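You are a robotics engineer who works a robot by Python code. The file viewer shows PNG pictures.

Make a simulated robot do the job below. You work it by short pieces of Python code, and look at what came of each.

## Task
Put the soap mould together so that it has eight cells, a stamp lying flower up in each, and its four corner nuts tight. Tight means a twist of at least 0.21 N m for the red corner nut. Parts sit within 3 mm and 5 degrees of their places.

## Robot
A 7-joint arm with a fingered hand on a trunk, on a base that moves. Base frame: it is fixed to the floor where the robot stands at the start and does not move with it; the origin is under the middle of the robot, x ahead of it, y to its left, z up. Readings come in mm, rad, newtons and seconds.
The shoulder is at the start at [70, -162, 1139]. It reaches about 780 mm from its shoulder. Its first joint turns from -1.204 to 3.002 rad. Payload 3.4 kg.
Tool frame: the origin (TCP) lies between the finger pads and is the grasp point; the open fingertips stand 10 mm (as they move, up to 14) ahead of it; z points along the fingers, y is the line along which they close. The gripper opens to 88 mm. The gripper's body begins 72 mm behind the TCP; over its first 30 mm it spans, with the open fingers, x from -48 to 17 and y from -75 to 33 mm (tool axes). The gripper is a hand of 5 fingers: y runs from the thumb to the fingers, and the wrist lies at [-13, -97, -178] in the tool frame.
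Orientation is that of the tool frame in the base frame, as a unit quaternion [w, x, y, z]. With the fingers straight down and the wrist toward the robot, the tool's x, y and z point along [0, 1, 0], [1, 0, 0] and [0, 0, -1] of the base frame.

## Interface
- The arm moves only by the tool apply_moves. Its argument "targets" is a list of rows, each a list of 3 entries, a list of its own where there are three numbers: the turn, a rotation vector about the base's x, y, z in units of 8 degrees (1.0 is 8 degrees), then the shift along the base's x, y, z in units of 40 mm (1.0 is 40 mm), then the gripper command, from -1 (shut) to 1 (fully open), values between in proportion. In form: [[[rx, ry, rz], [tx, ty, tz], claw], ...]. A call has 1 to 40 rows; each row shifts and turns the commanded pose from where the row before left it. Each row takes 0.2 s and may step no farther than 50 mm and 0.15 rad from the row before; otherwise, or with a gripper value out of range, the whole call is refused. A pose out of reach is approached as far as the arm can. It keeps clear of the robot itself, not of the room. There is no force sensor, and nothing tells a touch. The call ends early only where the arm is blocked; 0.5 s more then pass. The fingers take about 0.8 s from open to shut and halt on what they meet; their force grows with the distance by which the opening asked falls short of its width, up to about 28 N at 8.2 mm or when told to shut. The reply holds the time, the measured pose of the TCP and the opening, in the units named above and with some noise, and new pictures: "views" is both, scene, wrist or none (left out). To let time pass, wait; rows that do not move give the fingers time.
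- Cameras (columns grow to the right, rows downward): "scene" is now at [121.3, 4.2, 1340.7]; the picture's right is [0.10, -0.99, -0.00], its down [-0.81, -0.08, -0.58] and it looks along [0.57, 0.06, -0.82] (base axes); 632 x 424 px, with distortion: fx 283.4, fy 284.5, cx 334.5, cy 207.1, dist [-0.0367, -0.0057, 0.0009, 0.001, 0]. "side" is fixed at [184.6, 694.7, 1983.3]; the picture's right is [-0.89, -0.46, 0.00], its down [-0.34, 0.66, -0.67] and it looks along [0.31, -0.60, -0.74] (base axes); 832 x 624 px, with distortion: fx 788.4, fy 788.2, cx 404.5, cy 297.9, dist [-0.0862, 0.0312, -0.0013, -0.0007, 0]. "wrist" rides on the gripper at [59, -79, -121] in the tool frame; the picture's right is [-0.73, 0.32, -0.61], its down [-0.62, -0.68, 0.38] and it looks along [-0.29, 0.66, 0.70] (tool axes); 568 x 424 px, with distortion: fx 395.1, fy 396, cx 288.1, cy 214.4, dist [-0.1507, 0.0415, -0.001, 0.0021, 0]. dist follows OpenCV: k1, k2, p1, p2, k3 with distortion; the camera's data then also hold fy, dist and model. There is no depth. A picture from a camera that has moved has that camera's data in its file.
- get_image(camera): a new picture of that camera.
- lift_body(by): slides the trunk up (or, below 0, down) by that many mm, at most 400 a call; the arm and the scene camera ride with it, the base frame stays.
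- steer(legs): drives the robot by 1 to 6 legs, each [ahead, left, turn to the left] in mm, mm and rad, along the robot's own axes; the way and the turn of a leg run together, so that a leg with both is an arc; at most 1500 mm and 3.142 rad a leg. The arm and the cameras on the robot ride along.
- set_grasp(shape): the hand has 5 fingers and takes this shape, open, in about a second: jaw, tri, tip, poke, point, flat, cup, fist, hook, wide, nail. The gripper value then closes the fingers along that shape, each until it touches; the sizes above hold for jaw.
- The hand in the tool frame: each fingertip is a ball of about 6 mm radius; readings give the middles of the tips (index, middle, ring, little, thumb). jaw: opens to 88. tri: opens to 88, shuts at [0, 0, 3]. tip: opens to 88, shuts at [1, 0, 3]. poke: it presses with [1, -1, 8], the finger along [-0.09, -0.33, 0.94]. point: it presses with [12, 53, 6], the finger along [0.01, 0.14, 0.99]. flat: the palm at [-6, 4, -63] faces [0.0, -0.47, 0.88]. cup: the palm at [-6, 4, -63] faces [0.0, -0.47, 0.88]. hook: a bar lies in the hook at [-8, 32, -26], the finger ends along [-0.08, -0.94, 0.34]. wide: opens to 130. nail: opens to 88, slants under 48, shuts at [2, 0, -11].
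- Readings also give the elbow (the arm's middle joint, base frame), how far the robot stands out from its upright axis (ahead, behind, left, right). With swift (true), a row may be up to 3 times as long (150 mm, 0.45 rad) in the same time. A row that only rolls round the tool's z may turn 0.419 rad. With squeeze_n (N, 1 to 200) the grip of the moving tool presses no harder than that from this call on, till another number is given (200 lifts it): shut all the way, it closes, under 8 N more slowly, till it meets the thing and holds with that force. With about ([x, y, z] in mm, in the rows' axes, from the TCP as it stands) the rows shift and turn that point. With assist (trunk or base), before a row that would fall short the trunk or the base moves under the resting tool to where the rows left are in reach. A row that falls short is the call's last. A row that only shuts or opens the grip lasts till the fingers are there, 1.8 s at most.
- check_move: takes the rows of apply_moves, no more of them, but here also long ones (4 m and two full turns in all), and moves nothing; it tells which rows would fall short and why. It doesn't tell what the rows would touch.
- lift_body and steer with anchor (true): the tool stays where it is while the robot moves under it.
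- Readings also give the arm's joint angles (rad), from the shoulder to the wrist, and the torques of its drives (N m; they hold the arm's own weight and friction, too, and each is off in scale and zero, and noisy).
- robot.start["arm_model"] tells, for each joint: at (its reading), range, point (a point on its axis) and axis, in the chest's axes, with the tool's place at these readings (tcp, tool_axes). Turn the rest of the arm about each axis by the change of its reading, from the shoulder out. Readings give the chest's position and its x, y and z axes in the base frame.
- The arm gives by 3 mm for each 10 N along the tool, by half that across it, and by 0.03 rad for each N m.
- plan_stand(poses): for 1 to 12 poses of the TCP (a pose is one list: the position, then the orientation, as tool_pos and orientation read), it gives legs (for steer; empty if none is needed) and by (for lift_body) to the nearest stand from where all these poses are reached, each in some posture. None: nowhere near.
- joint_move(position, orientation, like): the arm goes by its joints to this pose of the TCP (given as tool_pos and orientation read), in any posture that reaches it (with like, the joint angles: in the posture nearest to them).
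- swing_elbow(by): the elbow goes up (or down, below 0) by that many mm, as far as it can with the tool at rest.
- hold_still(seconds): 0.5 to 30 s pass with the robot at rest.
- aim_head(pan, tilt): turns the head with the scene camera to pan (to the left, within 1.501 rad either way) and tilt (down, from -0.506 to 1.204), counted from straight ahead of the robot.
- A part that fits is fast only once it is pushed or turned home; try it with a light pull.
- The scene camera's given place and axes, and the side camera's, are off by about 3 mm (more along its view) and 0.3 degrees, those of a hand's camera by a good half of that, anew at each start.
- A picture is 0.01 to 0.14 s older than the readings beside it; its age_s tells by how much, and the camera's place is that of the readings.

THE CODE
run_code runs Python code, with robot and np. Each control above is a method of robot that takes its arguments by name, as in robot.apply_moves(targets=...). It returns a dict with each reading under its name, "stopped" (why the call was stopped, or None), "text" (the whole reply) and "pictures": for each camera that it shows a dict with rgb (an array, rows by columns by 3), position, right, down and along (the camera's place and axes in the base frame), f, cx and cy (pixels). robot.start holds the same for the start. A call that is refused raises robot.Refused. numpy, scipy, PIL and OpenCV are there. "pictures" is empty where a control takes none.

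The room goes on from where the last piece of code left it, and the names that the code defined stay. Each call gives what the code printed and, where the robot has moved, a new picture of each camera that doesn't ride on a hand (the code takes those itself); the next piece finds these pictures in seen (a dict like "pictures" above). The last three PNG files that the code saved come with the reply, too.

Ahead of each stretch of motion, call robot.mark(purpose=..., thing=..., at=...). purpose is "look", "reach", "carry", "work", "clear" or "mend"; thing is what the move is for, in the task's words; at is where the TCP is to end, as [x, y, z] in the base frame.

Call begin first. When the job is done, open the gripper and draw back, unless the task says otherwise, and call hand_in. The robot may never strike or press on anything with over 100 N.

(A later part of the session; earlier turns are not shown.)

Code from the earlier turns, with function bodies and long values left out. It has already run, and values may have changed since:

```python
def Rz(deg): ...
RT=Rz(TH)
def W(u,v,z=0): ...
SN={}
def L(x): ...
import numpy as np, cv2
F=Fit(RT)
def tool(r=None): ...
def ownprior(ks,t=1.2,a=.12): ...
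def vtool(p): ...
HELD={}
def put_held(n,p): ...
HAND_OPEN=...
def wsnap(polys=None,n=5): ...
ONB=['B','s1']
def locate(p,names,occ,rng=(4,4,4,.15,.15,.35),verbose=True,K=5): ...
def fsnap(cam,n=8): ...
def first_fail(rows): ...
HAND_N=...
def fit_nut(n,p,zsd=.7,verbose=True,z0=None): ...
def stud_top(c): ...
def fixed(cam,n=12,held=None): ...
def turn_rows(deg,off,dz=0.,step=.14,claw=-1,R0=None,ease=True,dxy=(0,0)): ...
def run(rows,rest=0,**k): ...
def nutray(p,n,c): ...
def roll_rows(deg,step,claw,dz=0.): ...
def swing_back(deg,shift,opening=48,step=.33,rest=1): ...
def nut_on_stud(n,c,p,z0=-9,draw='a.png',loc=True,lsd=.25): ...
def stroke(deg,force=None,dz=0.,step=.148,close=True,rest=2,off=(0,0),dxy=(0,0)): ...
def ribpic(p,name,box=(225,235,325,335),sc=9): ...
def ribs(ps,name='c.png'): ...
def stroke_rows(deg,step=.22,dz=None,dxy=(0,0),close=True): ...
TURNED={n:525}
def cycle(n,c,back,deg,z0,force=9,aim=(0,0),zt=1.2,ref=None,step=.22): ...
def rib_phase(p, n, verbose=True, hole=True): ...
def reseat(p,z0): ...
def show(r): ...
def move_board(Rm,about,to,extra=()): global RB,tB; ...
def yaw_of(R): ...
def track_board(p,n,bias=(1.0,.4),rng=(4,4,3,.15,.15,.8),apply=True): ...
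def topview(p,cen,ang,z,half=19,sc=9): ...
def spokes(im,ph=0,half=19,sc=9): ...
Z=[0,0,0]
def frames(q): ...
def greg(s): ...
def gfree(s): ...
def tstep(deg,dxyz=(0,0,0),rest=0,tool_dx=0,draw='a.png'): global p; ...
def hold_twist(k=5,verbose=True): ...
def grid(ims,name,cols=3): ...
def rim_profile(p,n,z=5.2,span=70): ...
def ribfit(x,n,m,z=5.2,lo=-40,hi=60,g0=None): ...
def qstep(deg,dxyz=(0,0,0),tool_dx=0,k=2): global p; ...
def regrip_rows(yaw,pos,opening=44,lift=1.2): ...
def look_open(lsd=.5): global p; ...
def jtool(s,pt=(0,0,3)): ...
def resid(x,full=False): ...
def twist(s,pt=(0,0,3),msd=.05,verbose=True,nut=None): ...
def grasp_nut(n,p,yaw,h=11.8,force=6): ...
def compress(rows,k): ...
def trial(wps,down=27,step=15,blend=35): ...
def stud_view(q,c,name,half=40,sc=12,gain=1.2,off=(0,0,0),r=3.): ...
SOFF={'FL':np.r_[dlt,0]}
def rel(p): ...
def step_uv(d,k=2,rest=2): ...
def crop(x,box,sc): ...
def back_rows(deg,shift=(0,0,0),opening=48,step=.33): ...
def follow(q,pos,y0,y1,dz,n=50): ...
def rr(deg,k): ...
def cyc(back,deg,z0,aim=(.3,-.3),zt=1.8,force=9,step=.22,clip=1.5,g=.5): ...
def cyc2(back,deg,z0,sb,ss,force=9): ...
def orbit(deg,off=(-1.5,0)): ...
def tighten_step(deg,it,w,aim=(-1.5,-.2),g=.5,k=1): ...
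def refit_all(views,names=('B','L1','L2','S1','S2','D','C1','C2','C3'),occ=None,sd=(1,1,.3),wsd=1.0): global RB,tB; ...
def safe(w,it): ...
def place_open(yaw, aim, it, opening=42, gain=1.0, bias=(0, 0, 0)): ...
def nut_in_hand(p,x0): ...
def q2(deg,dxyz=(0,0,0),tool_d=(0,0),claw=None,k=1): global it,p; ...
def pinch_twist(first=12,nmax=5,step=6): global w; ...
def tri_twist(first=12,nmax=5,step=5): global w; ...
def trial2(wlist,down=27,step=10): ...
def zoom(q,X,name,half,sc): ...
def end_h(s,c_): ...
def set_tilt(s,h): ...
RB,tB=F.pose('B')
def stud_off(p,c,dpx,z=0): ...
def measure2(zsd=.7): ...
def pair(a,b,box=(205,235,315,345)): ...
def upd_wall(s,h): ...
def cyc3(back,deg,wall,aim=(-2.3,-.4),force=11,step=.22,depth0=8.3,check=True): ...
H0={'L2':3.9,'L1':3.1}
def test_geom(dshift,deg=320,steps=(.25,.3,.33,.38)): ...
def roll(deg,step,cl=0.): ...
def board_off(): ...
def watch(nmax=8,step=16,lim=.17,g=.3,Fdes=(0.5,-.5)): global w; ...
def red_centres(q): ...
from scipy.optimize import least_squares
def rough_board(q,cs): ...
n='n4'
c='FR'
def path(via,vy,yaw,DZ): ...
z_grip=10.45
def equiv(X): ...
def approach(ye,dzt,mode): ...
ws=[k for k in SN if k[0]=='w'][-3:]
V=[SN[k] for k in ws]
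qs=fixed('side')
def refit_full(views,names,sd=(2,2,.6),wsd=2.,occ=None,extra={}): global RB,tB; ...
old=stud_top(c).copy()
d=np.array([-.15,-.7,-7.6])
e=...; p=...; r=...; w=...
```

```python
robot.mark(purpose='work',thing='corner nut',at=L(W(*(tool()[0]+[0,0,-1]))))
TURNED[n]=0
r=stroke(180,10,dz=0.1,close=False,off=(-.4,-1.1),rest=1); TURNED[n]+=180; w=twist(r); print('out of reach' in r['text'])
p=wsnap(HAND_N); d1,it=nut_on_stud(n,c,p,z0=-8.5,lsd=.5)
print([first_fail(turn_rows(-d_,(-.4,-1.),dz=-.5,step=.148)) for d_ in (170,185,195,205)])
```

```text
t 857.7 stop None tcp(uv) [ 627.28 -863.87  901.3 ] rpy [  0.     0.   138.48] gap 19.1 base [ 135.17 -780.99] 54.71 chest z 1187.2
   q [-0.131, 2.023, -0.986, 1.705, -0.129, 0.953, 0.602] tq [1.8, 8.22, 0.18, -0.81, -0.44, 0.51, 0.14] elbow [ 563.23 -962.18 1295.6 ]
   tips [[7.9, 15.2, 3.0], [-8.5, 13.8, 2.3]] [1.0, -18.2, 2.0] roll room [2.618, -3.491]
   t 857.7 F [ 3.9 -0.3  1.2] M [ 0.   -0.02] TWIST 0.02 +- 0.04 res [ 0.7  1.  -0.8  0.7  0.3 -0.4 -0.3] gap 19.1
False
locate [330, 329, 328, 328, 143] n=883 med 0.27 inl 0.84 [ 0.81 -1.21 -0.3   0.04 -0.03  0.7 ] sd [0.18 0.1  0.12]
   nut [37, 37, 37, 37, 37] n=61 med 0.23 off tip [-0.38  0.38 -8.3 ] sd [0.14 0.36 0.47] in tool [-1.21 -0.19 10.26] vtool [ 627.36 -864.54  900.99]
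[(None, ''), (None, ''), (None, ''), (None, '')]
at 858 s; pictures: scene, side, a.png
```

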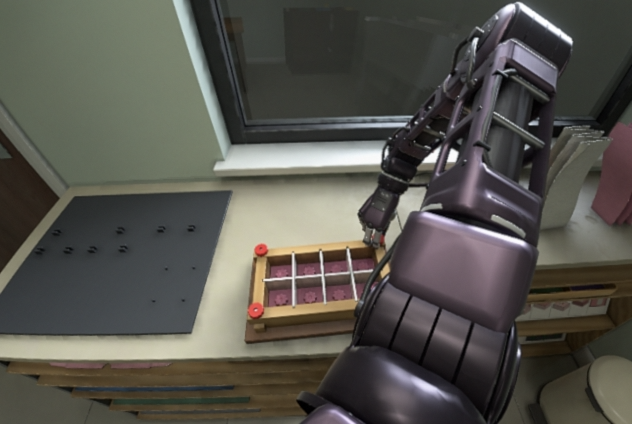

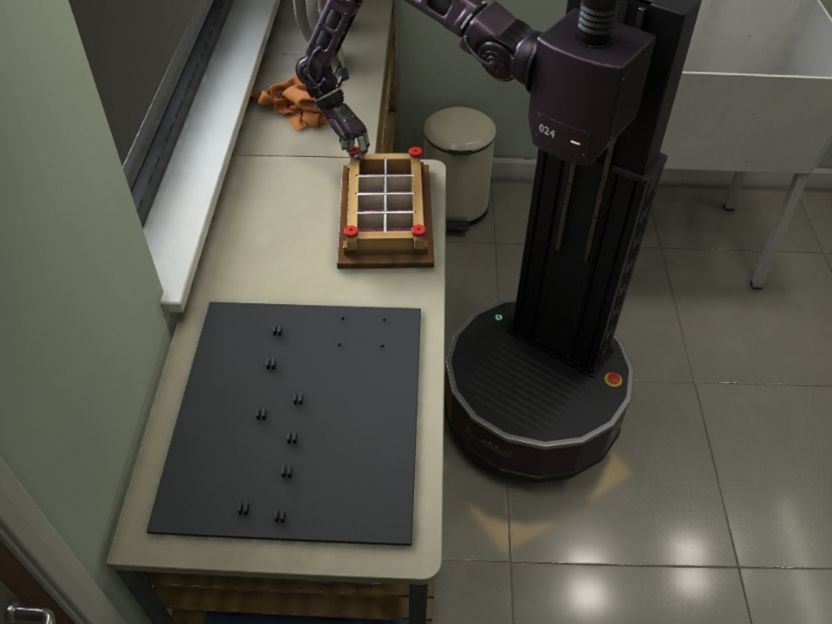

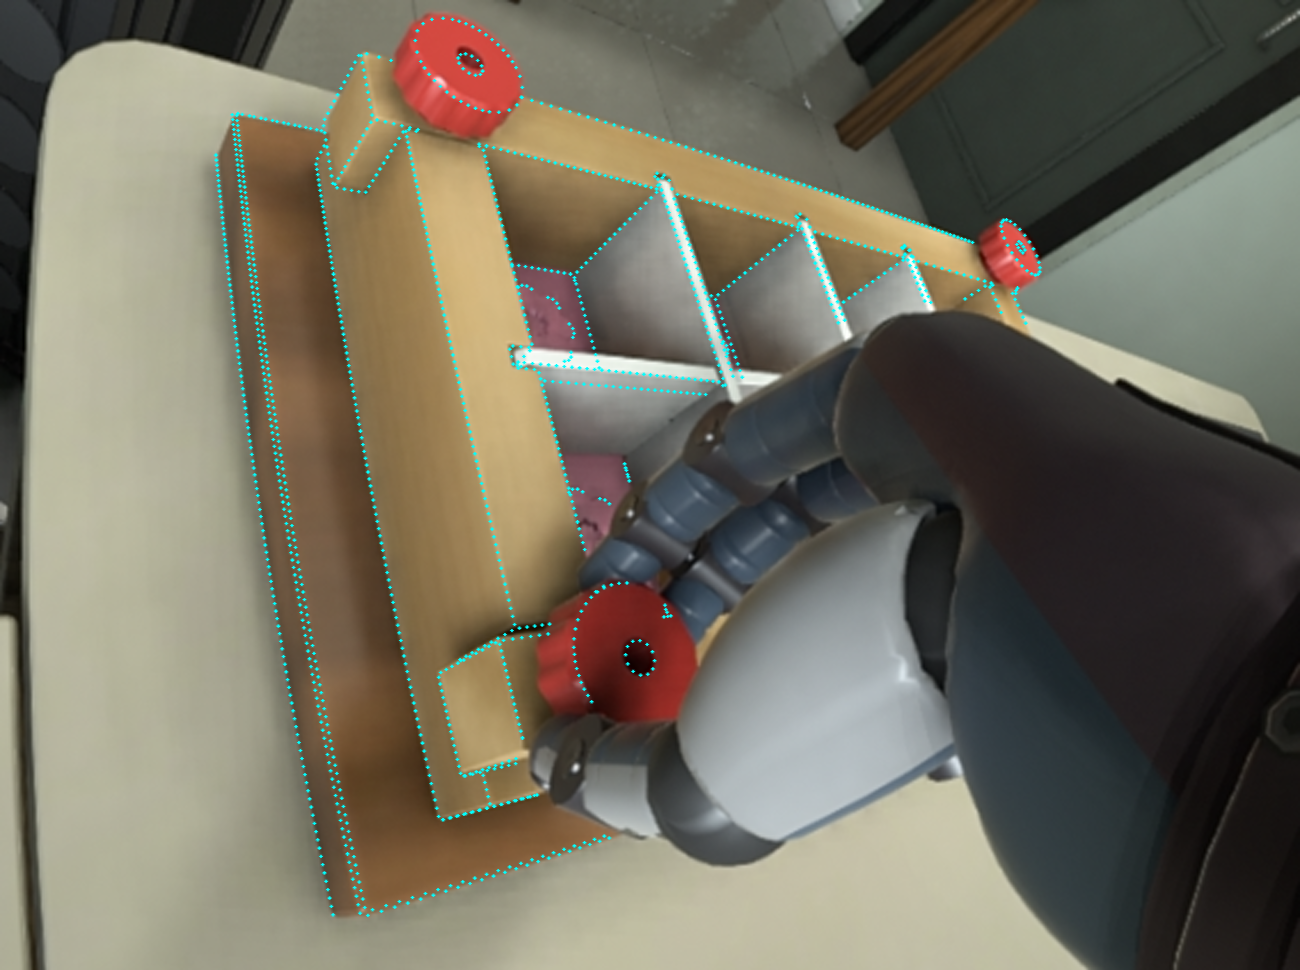

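```python
r=stroke(190,10,dz=-.5,close=False,off=(-.6,-.6),dxy=(.7,.6),rest=1); TURNED[n]+=190; w=twist(r); print('out of reach' in r['text'])
p=wsnap(HAND_N); d1,it=nut_on_stud(n,c,p,z0=-9,lsd=.5)
for deg in (360,380,400,420,440):
    print(deg,[first_fail(back_rows(deg,(0,0,2),step=st)) for st in (.3,.33,.36,.4)])
```

```text
t 863.1 stop None tcp(uv) [ 628.43 -863.3   901.1 ] rpy [  0.4   -0.65 -51.66] gap 21.2 base [ 135.13 -781.08] 54.71 chest z 1186.0
   q [0.028, 1.892, -0.803, 2.389, 0.913, -1.429, 2.817] tq [2.09, 6.59, 1.72, 1.82, 0.65, 0.09, 0.02] elbow [ 565.52 -978.27 1261.4 ]
   tips [[6.7, 12.5, 3.3], [-7.2, 18.1, 4.2]] [-1.7, -19.2, 1.3] roll room [0.349, -1.745]
   t 863.1 F [-1.8 -2.2  1.9] M [ 0.02 -0.  ] TWIST 0.10 +- 0.04 res [ 0.1  2.2 -0.4 -0.2  0.2  0.8 -0. ] gap 21.2
False
locate [54, 53, 48, 48, 25] n=284 med 0.52 inl 0.56 [ 5.13  2.13  2.17 -0.   -0.03  0.08] sd [0.2  0.19 0.28]
   nut [33, 33, 33, 33, 17] n=58 med 0.20 off tip [-0.67 -0.35 -8.33] sd [0.1  0.38 0.45] in tool [-5.58 -1.02 11.65] vtool [ 632.89 -861.82  902.4 ]
360 [(None, ''), (None, ''), (None, ''), (None, '')]
380 [(None, ''), (None, ''), (None, ''), (None, '')]
400 [(None, ''), (None, ''), (None, ''), (None, '')]
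420 [(None, ''), (None, ''), (None, ''), (None, '')]
440 [(None, ''), (None, ''), (None, ''), (None, '')]
at 863 s; pictures: scene, side, a.png
```

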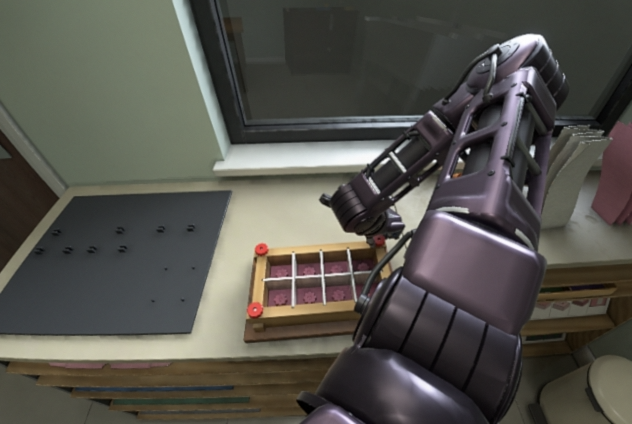

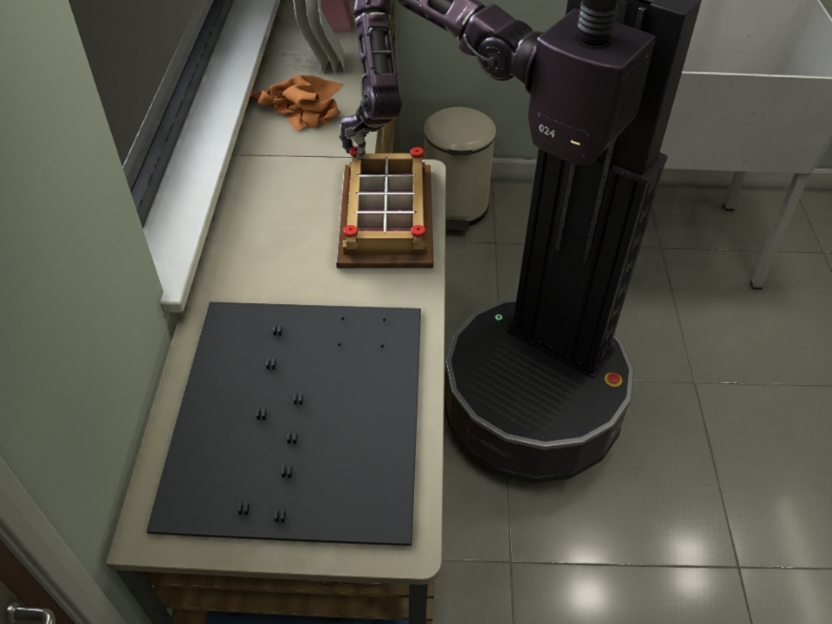

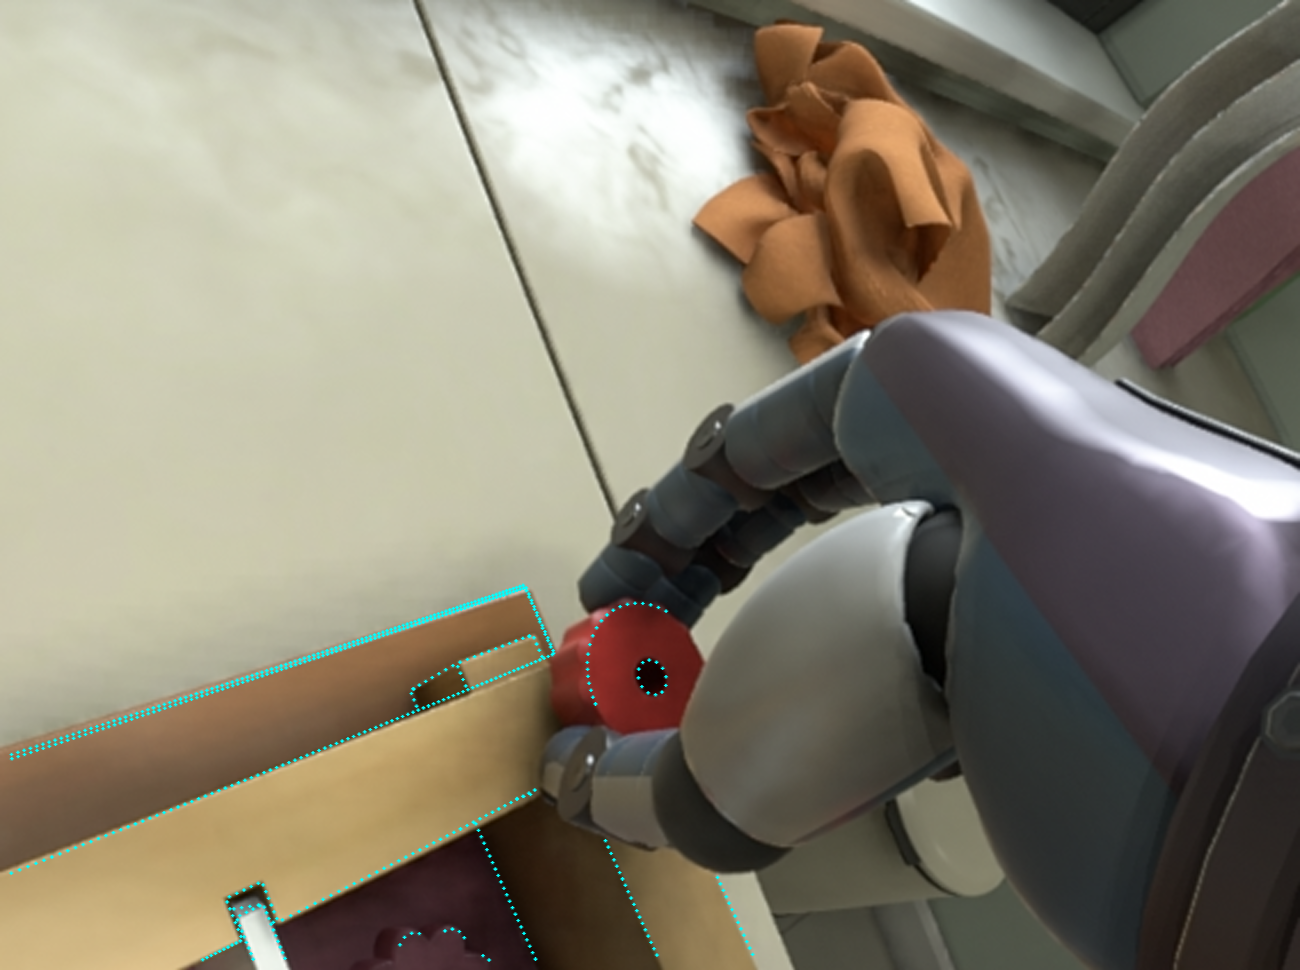

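```python
old=stud_top(c).copy()
def rough2(q,cs,zs):
    rc=red_centres(q); P0=np.array([stud_top(x)+[0,0,z] for x,z in zip(cs,zs)]); u0=F.proj(q,P0)
    obs=np.array([min(rc,key=lambda a:np.linalg.norm(a[0]-u))[0] for u in u0]); ctr=P0.mean(0)
    f=lambda x:(F.proj(q,(P0-ctr)@Rz(x[2]).T+ctr+[x[0],x[1],0])-obs).ravel()
    s=least_squares(f,[0,0,0]); return s.x,ctr,s.fun
def rigid_fit(views,names,wsd=1.2):
    # rigid shift/turn of the whole mould from several views: free every camera, then average the cameras' apparent motion
    pass
qs=fsnap('side',12)
for k in qs['ks']: F.G[k]=0.
prev=SN[[k for k in SN if k[0]=='f' and SN[k]['cam']=='side'][-2]]
for k,k0 in zip(qs['ks'],prev['ks']): F.G[k]=F.G[k0]
x0,ctr,f0=rough2(prev,['NL','FL','NR'],[-2]*3); x1,ctr,f1=rough2(qs,['NL','FL','NR'],[-2]*3); print(x0,x1,x1-x0)
x=x1-x0; move_board(Rz(x[2]),ctr,ctr+[x[0],x[1],0],extra=[n]); print(stud_top(c)-old)
for k in p['ks']: F.G[k]=0.
locate(p,ONB,ONB+[n]); print(vtool(p)[0]-tool()[0]); d1,it=nut_on_stud(n,c,p,z0=-9,lsd=.5); board_off()
```

```text
[ 0.85 -3.49  0.  ] [ 0.09 -3.54 -0.99] [-0.75 -0.05 -0.99]
[-3.62 -1.75  0.  ]
locate [89, 88, 87, 87, 48] n=279 med 0.22 inl 0.94 [ 2.73  0.58  0.88 -0.11 -0.03  0.14] sd [0.19 0.17 0.24]
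[ 2.16 -0.29  0.19]
locate [89, 89, 88, 87, 87] n=277 med 0.22 inl 0.94 [ 2.72  0.59  0.91 -0.11 -0.03  0.14] sd [0.19 0.17 0.24]
   nut [33, 33, 33, 33, 33] n=58 med 0.22 off tip [ 0.6  -0.29 -9.23] sd [0.1  0.39 0.46] in tool [-5.53 -1.18 11.49] vtool [ 630.59 -863.58  901.33]
board off start [-2.4 16.4  0. ] |16.5| turn 6.4
at 863 s; pictures: a.png
```

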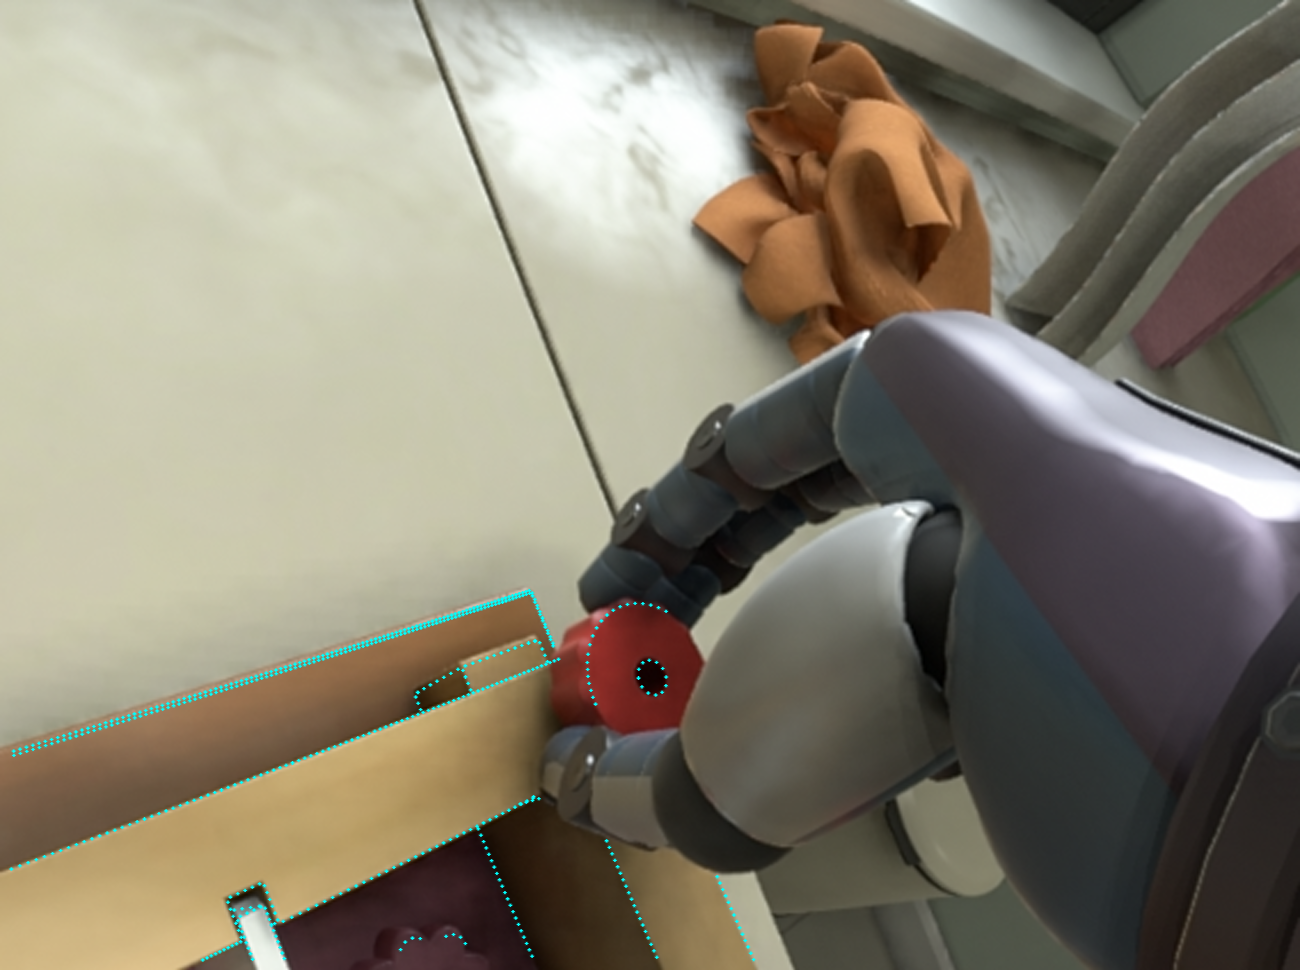

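```python
def cyc4(back,parts,wall='L1',aim=(-.8,.5),force=16,step=.2,depth0=8.25,zin=13.0):
    global p,w,it
    depth=min(12.4,depth0+TURNED[n]/360); upd_wall(wall,min(12.4-depth,H0[wall]))
    tgt=stud_top(c)+[aim[0],aim[1],-depth+zin+.6]; d=tgt-tool()[0]
    r=swing_back(back,np.r_[np.clip(d[:2],-5,5),np.clip(d[2],-2,4)],rest=1)
    p0=wsnap(HAND_OPEN,n=3); d0,it=nut_on_stud(n,c,p0,z0=-depth,draw='b.png',lsd=.5)
    assert not r['stopped'] and 'out of reach' not in r['text'] and np.linalg.norm(it[:2]-[0,-.5])<3.4
    e=tool()[1]@np.array([it[0],it[1]+.5,0]); dxy=np.clip(e[:2]*.5,-1.5,1.5); dz0=float(np.clip(12.0-it[2],-2,1))
    for i,deg in enumerate(parts):
        y0=yaw_of(tool()[1]); rows=stroke_rows(deg,dxy=(0,0) if i==0 else dxy,step=step,close=i==0)
        if i==0: rows[0][1]=(RT@np.r_[dxy,dz0]/40).tolist()
        r=run(rows,rest=1,squeeze_n=force); did=(y0-yaw_of(tool()[1])-deg+180)%360-180+deg; TURNED[n]+=did
        depth=min(12.4,depth0+TURNED[n]/360); upd_wall(wall,min(12.4-depth,H0[wall]))
        p=wsnap(HAND_N); d1,it=nut_on_stud(n,c,p,z0=-depth,lsd=.5); w=twist(r,nut=it); print('did %.0f turned %.0f'%(did,TURNED[n]),'short' if 'out of reach' in r['text'] else '')
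        Ft=tool()[1]@np.r_[w[:2],0.]; dxy=np.clip(-Ft[:2]*.2,-1,1)
        if it[0]<-4.5 or np.linalg.norm(w[:2])>6 or w[5]>.16 or r['finger_gap']<17.3: print('stop early'); break
robot.mark(purpose='work',thing='corner nut',at=L(W(*(stud_top(c)+[0,0,2.5]))))
cyc4(374,(187,187))
```

```text
t 870.3 stop None tcp(uv) [ 623.33 -865.    901.5 ] rpy [  0.55   0.14 -37.6 ] gap 48.2 base [ 135.17 -780.99] 54.71 chest z 1187.6
   q [-0.485, 2.229, -0.684, 2.461, -2.522, 1.031, -0.045] tq [3.88, 5.3, 1.08, 0.06, 0.04, 0.45, 0.07] elbow [ 578.25 -884.63 1329.9 ]
   tips [[6.6, 29.3, 2.9], [-6.6, 29.7, 2.7]] [0.6, -31.0, 3.0] roll room [5.934, -0.349]
locate [107, 106, 106, 106, 83] n=371 med 0.28 inl 0.80 [ 1.27  1.4   1.3  -0.12 -0.1   0.3 ] sd [0.18 0.17 0.23]
   nut [48, 48, 48, 48, 48] n=76 med 0.15 off tip [ 0.45 -0.12 -8.37] sd [0.14 0.34 0.45] in tool [-2.03  0.66 13.26] vtool [ 626.12 -864.08  903.94]
t 874.6 stop None tcp(uv) [ 623.63 -864.59  900.7 ] rpy [  0.31  -0.36 135.11] gap 19.3 base [ 135.17 -780.99] 54.71 chest z 1184.6
   q [-0.106, 2.032, -1.031, 1.724, -0.08, 0.934, 0.602] tq [2.93, 8.81, 1.14, -3.68, -0.22, -0.08, 0.06] elbow [ 560.53 -963.46 1298.7 ]
   tips [[7.3, 14.5, 3.5], [-7.8, 15.6, 4.2]] [0.0, -16.4, 2.1] roll room [2.618, -3.491]
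locate [143, 143, 142, 142, 94] n=536 med 0.50 inl 0.55 [ 1.96 -0.7  -3.04  0.13 -0.17  0.3 ] sd [0.21 0.13 0.18]
   nut [24, 23, 23, 23, 23] n=60 med 0.41 off tip [  0.9    0.31 -10.8 ] sd [0.14 0.4  0.53] in tool [-0.87 -0.58  9.14] vtool [ 624.99 -865.76  897.37]
   t 874.6 F [ 0.2 -4.2 -0.6] M [-0.01  0.01] TWIST 0.06 +- 0.04 res [ 1.2 -1.7 -0.  -0.9 -0.3  0.5  0.2] gap 19.3
did 187 turned 557 
t 879.1 stop None tcp(uv) [ 625.45 -867.54  899.  ] rpy [  0.32   0.08 -51.85] gap 18.5 base [ 135.13 -781.08] 54.71 chest z 1185.4
   q [0.07, 1.894, -0.852, 2.4, 0.906, -1.421, 2.817] tq [2.59, 6.8, 1.94, 1.22, 0.01, -0.34, -0.02] elbow [ 562.96 -979.72 1265.4 ]
   tips [[7.2, 13.3, 2.8], [-7.3, 13.8, 3.0]] [-1.6, -19.1, 2.1] roll room [0.349, -1.745]
locate [82, 82, 82, 82, 44] n=311 med 0.42 inl 0.71 [ 3.38  1.08  0.7  -0.02  0.03  0.19] sd [0.18 0.18 0.26]
   nut [44, 44, 44, 44, 44] n=71 med 0.31 off tip [ 0.23 -0.22 -9.72] sd [0.1  0.37 0.45] in tool [-2.53 -0.9  11.48] vtool [ 627.77 -865.28  900.79]
   t 879.1 F [-1.3 -0.3 -0.6] M [-0.01  0.01] TWIST -0.04 +- 0.04 res [ 1.  -0.6 -0.8  0.5 -0.4 -0.2  0.2] gap 18.5
did 187 turned 744
at 879 s; pictures: scene, side, b.png, a.png
```

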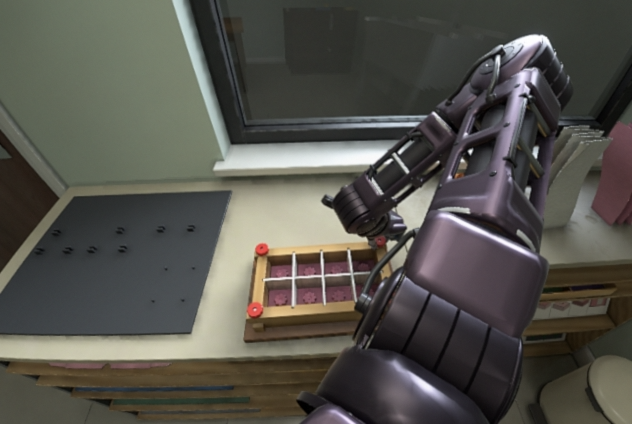

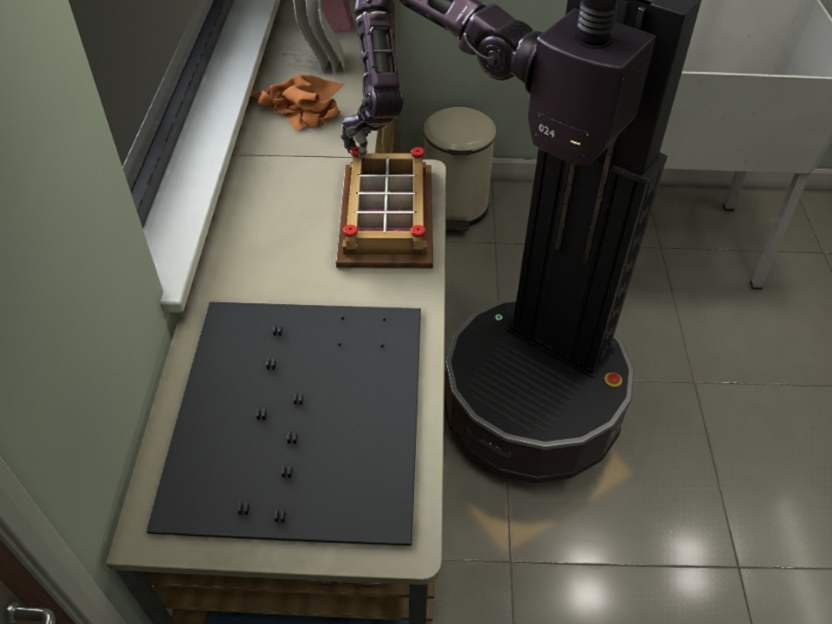

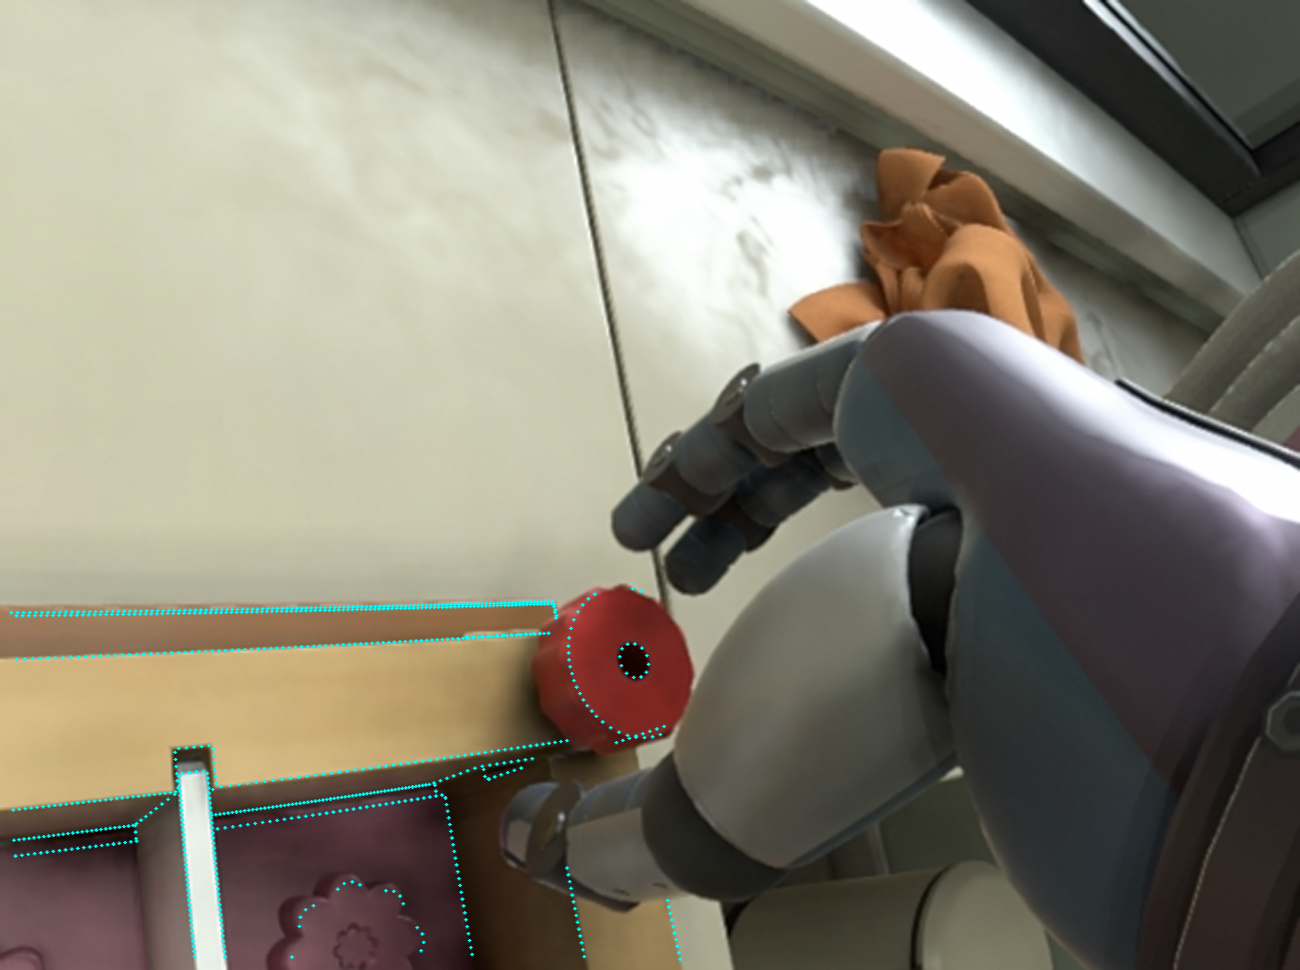

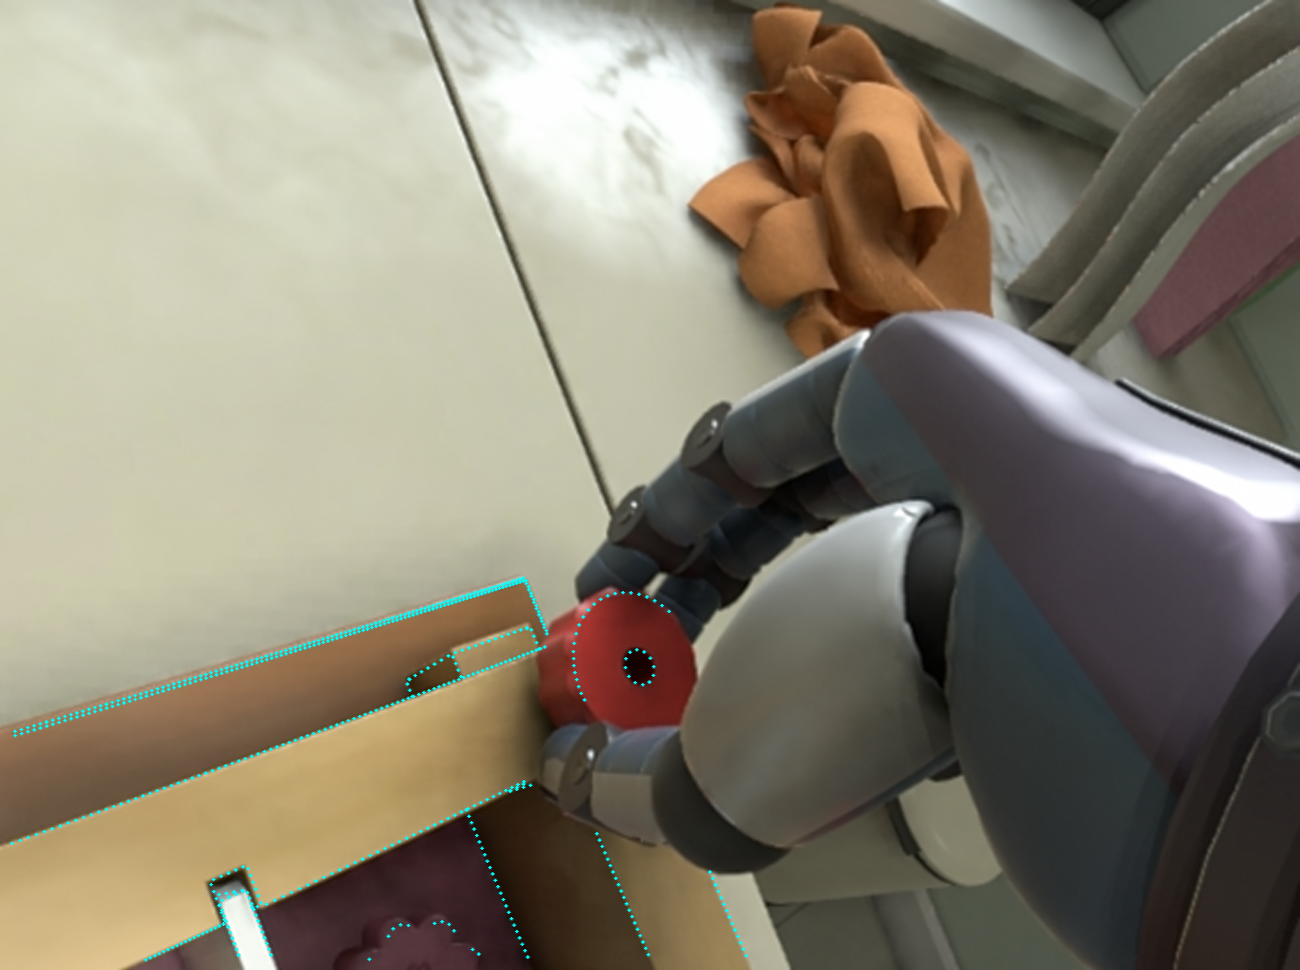

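```python
REF=x0.copy(); KS0=[F.G[k] for k in prev['ks']]
def track_side():
    global qs
    qs=fsnap('side',12)
    for k,v in zip(qs['ks'],KS0): F.G[k]=v
    old=stud_top(c).copy(); x1,ctr,f1=rough2(qs,['NL','FL','NR'],[-2]*3); x=x1-REF
    if np.abs(f1).max()<.5: move_board(Rz(x[2]),ctr,ctr+[x[0],x[1],0],extra=[] if n in ONB else [n])
    print('side track',x.round(2),'res %.2f'%np.abs(f1).max(),'stud moved',(stud_top(c)-old).round(2)); board_off()
track_side()
for k in p['ks']: F.G[k]=0.
d1,it=nut_on_stud(n,c,p,z0=-10.2,lsd=.5,draw=None); print(vtool(p)[0]-tool()[0])
robot.mark(purpose='work',thing='corner nut',at=L(W(*(stud_top(c)+[0,0,1.5]))))
cyc4(374,(187,187),aim=(-.9,.0),depth0=8.0)
track_side()
```

```text
side track [-0.35 -0.11 -0.42] res 0.45 stud moved [-1.6  -0.82  0.  ]
board off start [-3.1 16.1  0. ] |16.4| turn 6.0
locate [97, 97, 96, 95, 65] n=291 med 0.12 inl 0.90 [ 2.33  0.49  0.24 -0.13  0.02  0.08] sd [0.17 0.16 0.23]
   nut [42, 42, 42, 42, 42] n=72 med 0.30 off tip [ 0.58 -0.16 -9.92] sd [0.1  0.37 0.45] in tool [-2.49 -1.   11.39] vtool [ 626.55 -866.11  900.51]
[1.1  1.43 1.51]
t 885.9 stop None tcp(uv) [ 620.32 -866.24  901.8 ] rpy [  0.16   0.02 -37.6 ] gap 47.9 base [ 135.17 -780.99] 54.71 chest z 1185.7
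   q [-0.442, 2.194, -0.696, 2.471, -2.506, 1.07, -0.091] tq [4.56, 5.56, 0.97, 0.68, -0.01, 0.44, 0.07] elbow [ 577.27 -897.31 1324.9 ]
   tips [[6.9, 29.3, 2.9], [-6.7, 29.7, 2.4]] [-0.1, -31.2, 1.3] roll room [5.934, -0.349]
locate [128, 128, 128, 128, 74] n=376 med 0.23 inl 0.83 [ 1.68  1.51 -0.02 -0.11 -0.02 -0.11] sd [0.18 0.16 0.21]
   nut [51, 50, 50, 50, 47] n=88 med 0.27 off tip [ 1.13 -0.02 -9.65] sd [0.13 0.32 0.42] in tool [ 0.74  3.37 13.85] vtool [ 621.44 -865.24  903.22]
Traceback (most recent call last):
  File "code376", line 13, in <module>
    cyc4(374,(187,187),aim=(-.9,.0),depth0=8.0)
    ~~~~^^^^^^^^^^^^^^^^^^^^^^^^^^^^^^^^^^^^^^^
  File "code375", line 7, in cyc4
    assert not r['stopped'] and 'out of reach' not in r['text'] and np.linalg.norm(it[:2]-[0,-.5])<3.4
           ^^^^^^^^^^^^^^^^^^^^^^^^^^^^^^^^^^^^^^^^^^^^^^^^^^^^^^^^^^^^^^^^^^^^^^^^^^^^^^^^^^^^^^^^^^^
AssertionError
at 886 s; pictures: scene, side, b.png
```

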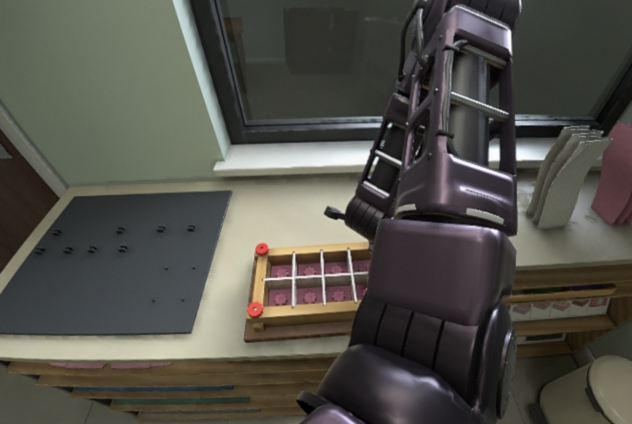

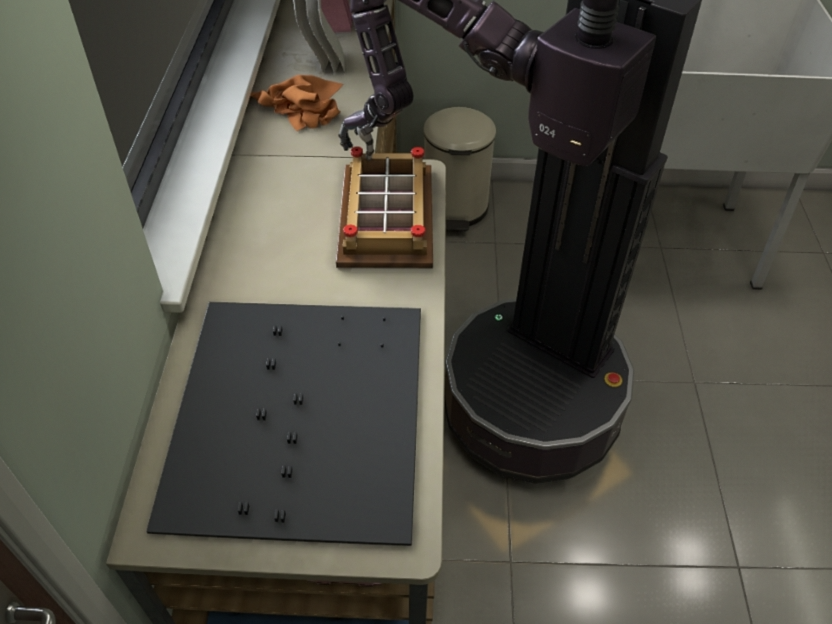

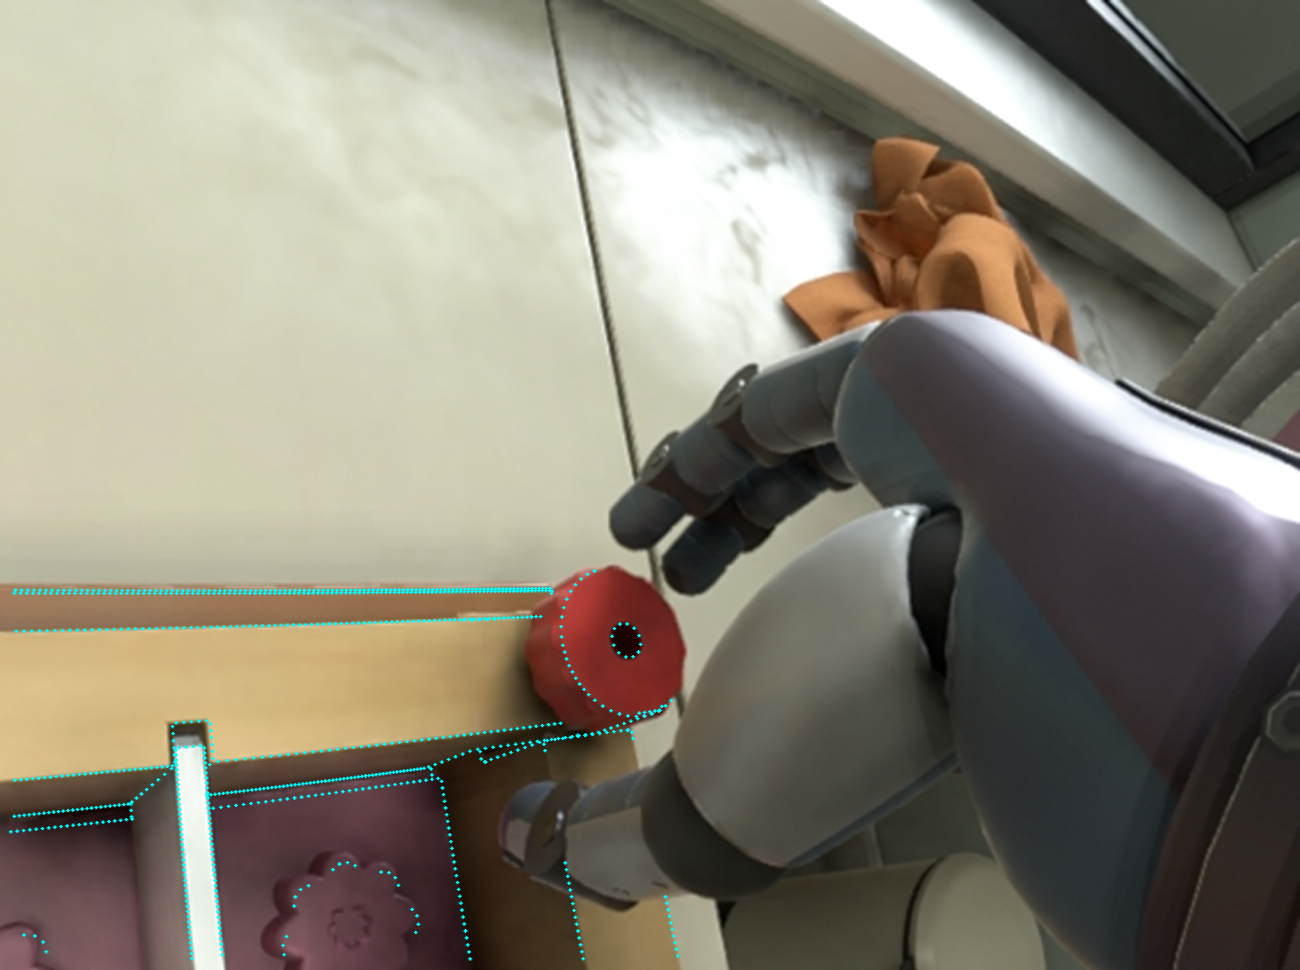

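```python
def do_stroke(parts,wall='L1',force=16,step=.2,depth0=8.0,gain=.85,xaim=-.5,zaim=12.0):
    global p,w,it
    e=tool()[1]@np.array([it[0]-xaim,it[1]+.3,0]); dxy=np.clip(e[:2]*gain,-5,5); dz0=float(np.clip(zaim-it[2],-2,1))
    for i,deg in enumerate(parts):
        y0=yaw_of(tool()[1]); rows=stroke_rows(deg,dxy=(0,0) if i==0 else dxy,step=step,close=i==0)
        if i==0: rows=[[Z,(RT@np.r_[dxy,dz0]/40).tolist(),38/44-1]]+rows
        r=run(rows,rest=1,squeeze_n=force); did=(y0-yaw_of(tool()[1])-deg+180)%360-180+deg; TURNED[n]+=did
        depth=min(12.4,depth0+TURNED[n]/360); upd_wall(wall,min(12.4-depth,H0[wall])); track_side()
        p=wsnap(HAND_N); d1,it=nut_on_stud(n,c,p,z0=-depth,lsd=.5); w=twist(r,nut=it); print('did %.0f turned %.0f'%(did,TURNED[n]),'short' if 'out of reach' in r['text'] else '')
        Ft=tool()[1]@np.r_[w[:2],0.]; dxy=np.clip(-Ft[:2]*.2,-1,1)
        if it[0]<-4.5 or np.linalg.norm(w[:2])>6 or w[5]>.16 or r['finger_gap']<17.3: print('stop early'); break
it=np.array([.74,3.37,13.85])
do_stroke((187,187))
```

```text
t 891.5 stop None tcp(uv) [ 624.5 -865.1  901.6] rpy [  0.15  -0.39 135.36] gap 18.3 base [ 135.17 -780.99] 54.71 chest z 1184.4
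   q [-0.106, 2.032, -1.026, 1.723, -0.089, 0.937, 0.606] tq [3.17, 9.66, 1.57, -3.01, 0.09, -0.16, -0.02] elbow [ 562.97 -964.38 1298.9 ]
   tips [[8.7, 14.1, 4.3], [-6.5, 14.5, 3.0]] [0.8, -18.6, 2.0] roll room [2.618, -3.491]
side track [ 0.03  0.08 -0.02] res 0.41 stud moved [-0.03  0.05  0.  ]
board off start [-3.1 16.1  0. ] |16.4| turn 6.0
locate [256, 250, 250, 238, 92] n=868 med 0.36 inl 0.68 [-0.39 -1.42 -0.09 -0.01 -0.01  1.  ] sd [0.19 0.1  0.15]
   nut [36, 36, 36, 36, 36] n=77 med 0.33 off tip [ -1.32   0.4  -11.38] sd [0.14 0.36 0.43] in tool [-0.61  0.04 12.5 ] vtool [ 621.78 -866.76  900.15]
   t 891.5 F [-0.9 -3.2 -0.3] M [ 0.01 -0.02] TWIST 0.03 +- 0.04 res [ 0.7  1.8 -0.9  1.3  0.3 -0.7 -0.3] gap 18.3
did 187 turned 931 
t 896.0 stop None tcp(uv) [ 624.88 -866.17  900.5 ] rpy [  0.51  -0.05 -51.5 ] gap 17.3 base [ 135.22 -781.12] 54.71 chest z 1184.9
   q [0.061, 1.904, -0.846, 2.407, 0.904, -1.414, 2.824] tq [2.68, 6.95, 1.85, 1.4, 0.38, -0.12, -0.01] elbow [ 564.19 -980.63 1264.9 ]
   tips [[7.8, 14.7, 3.1], [-7.2, 14.0, 4.3]] [-2.0, -17.9, 2.1] roll room [0.349, -1.745]
side track [-0.03 -0.11 -0.01] res 0.51 stud moved [0. 0. 0.]
board off start [-3.1 16.1  0. ] |16.4| turn 6.0
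locate [91, 91, 91, 91, 62] n=314 med 0.22 inl 0.92 [ 1.42  0.5  -0.34 -0.05 -0.01  0.27] sd [0.17 0.17 0.25]
   nut [47, 47, 47, 46, 46] n=77 med 0.27 off tip [  0.4   -0.26 -11.01] sd [0.1  0.36 0.43] in tool [-2.19  0.13 12.68] vtool [ 625.35 -865.51  900.72]
   t 896.0 F [-1.5 -1.3  0.2] M [ 0.02 -0.01] TWIST 0.04 +- 0.04 res [ 1.7  1.5 -0.6 -0.6  0.5  0.7 -0.3] gap 17.3
did 187 turned 1118
at 896 s; pictures: scene, side, a.png
```

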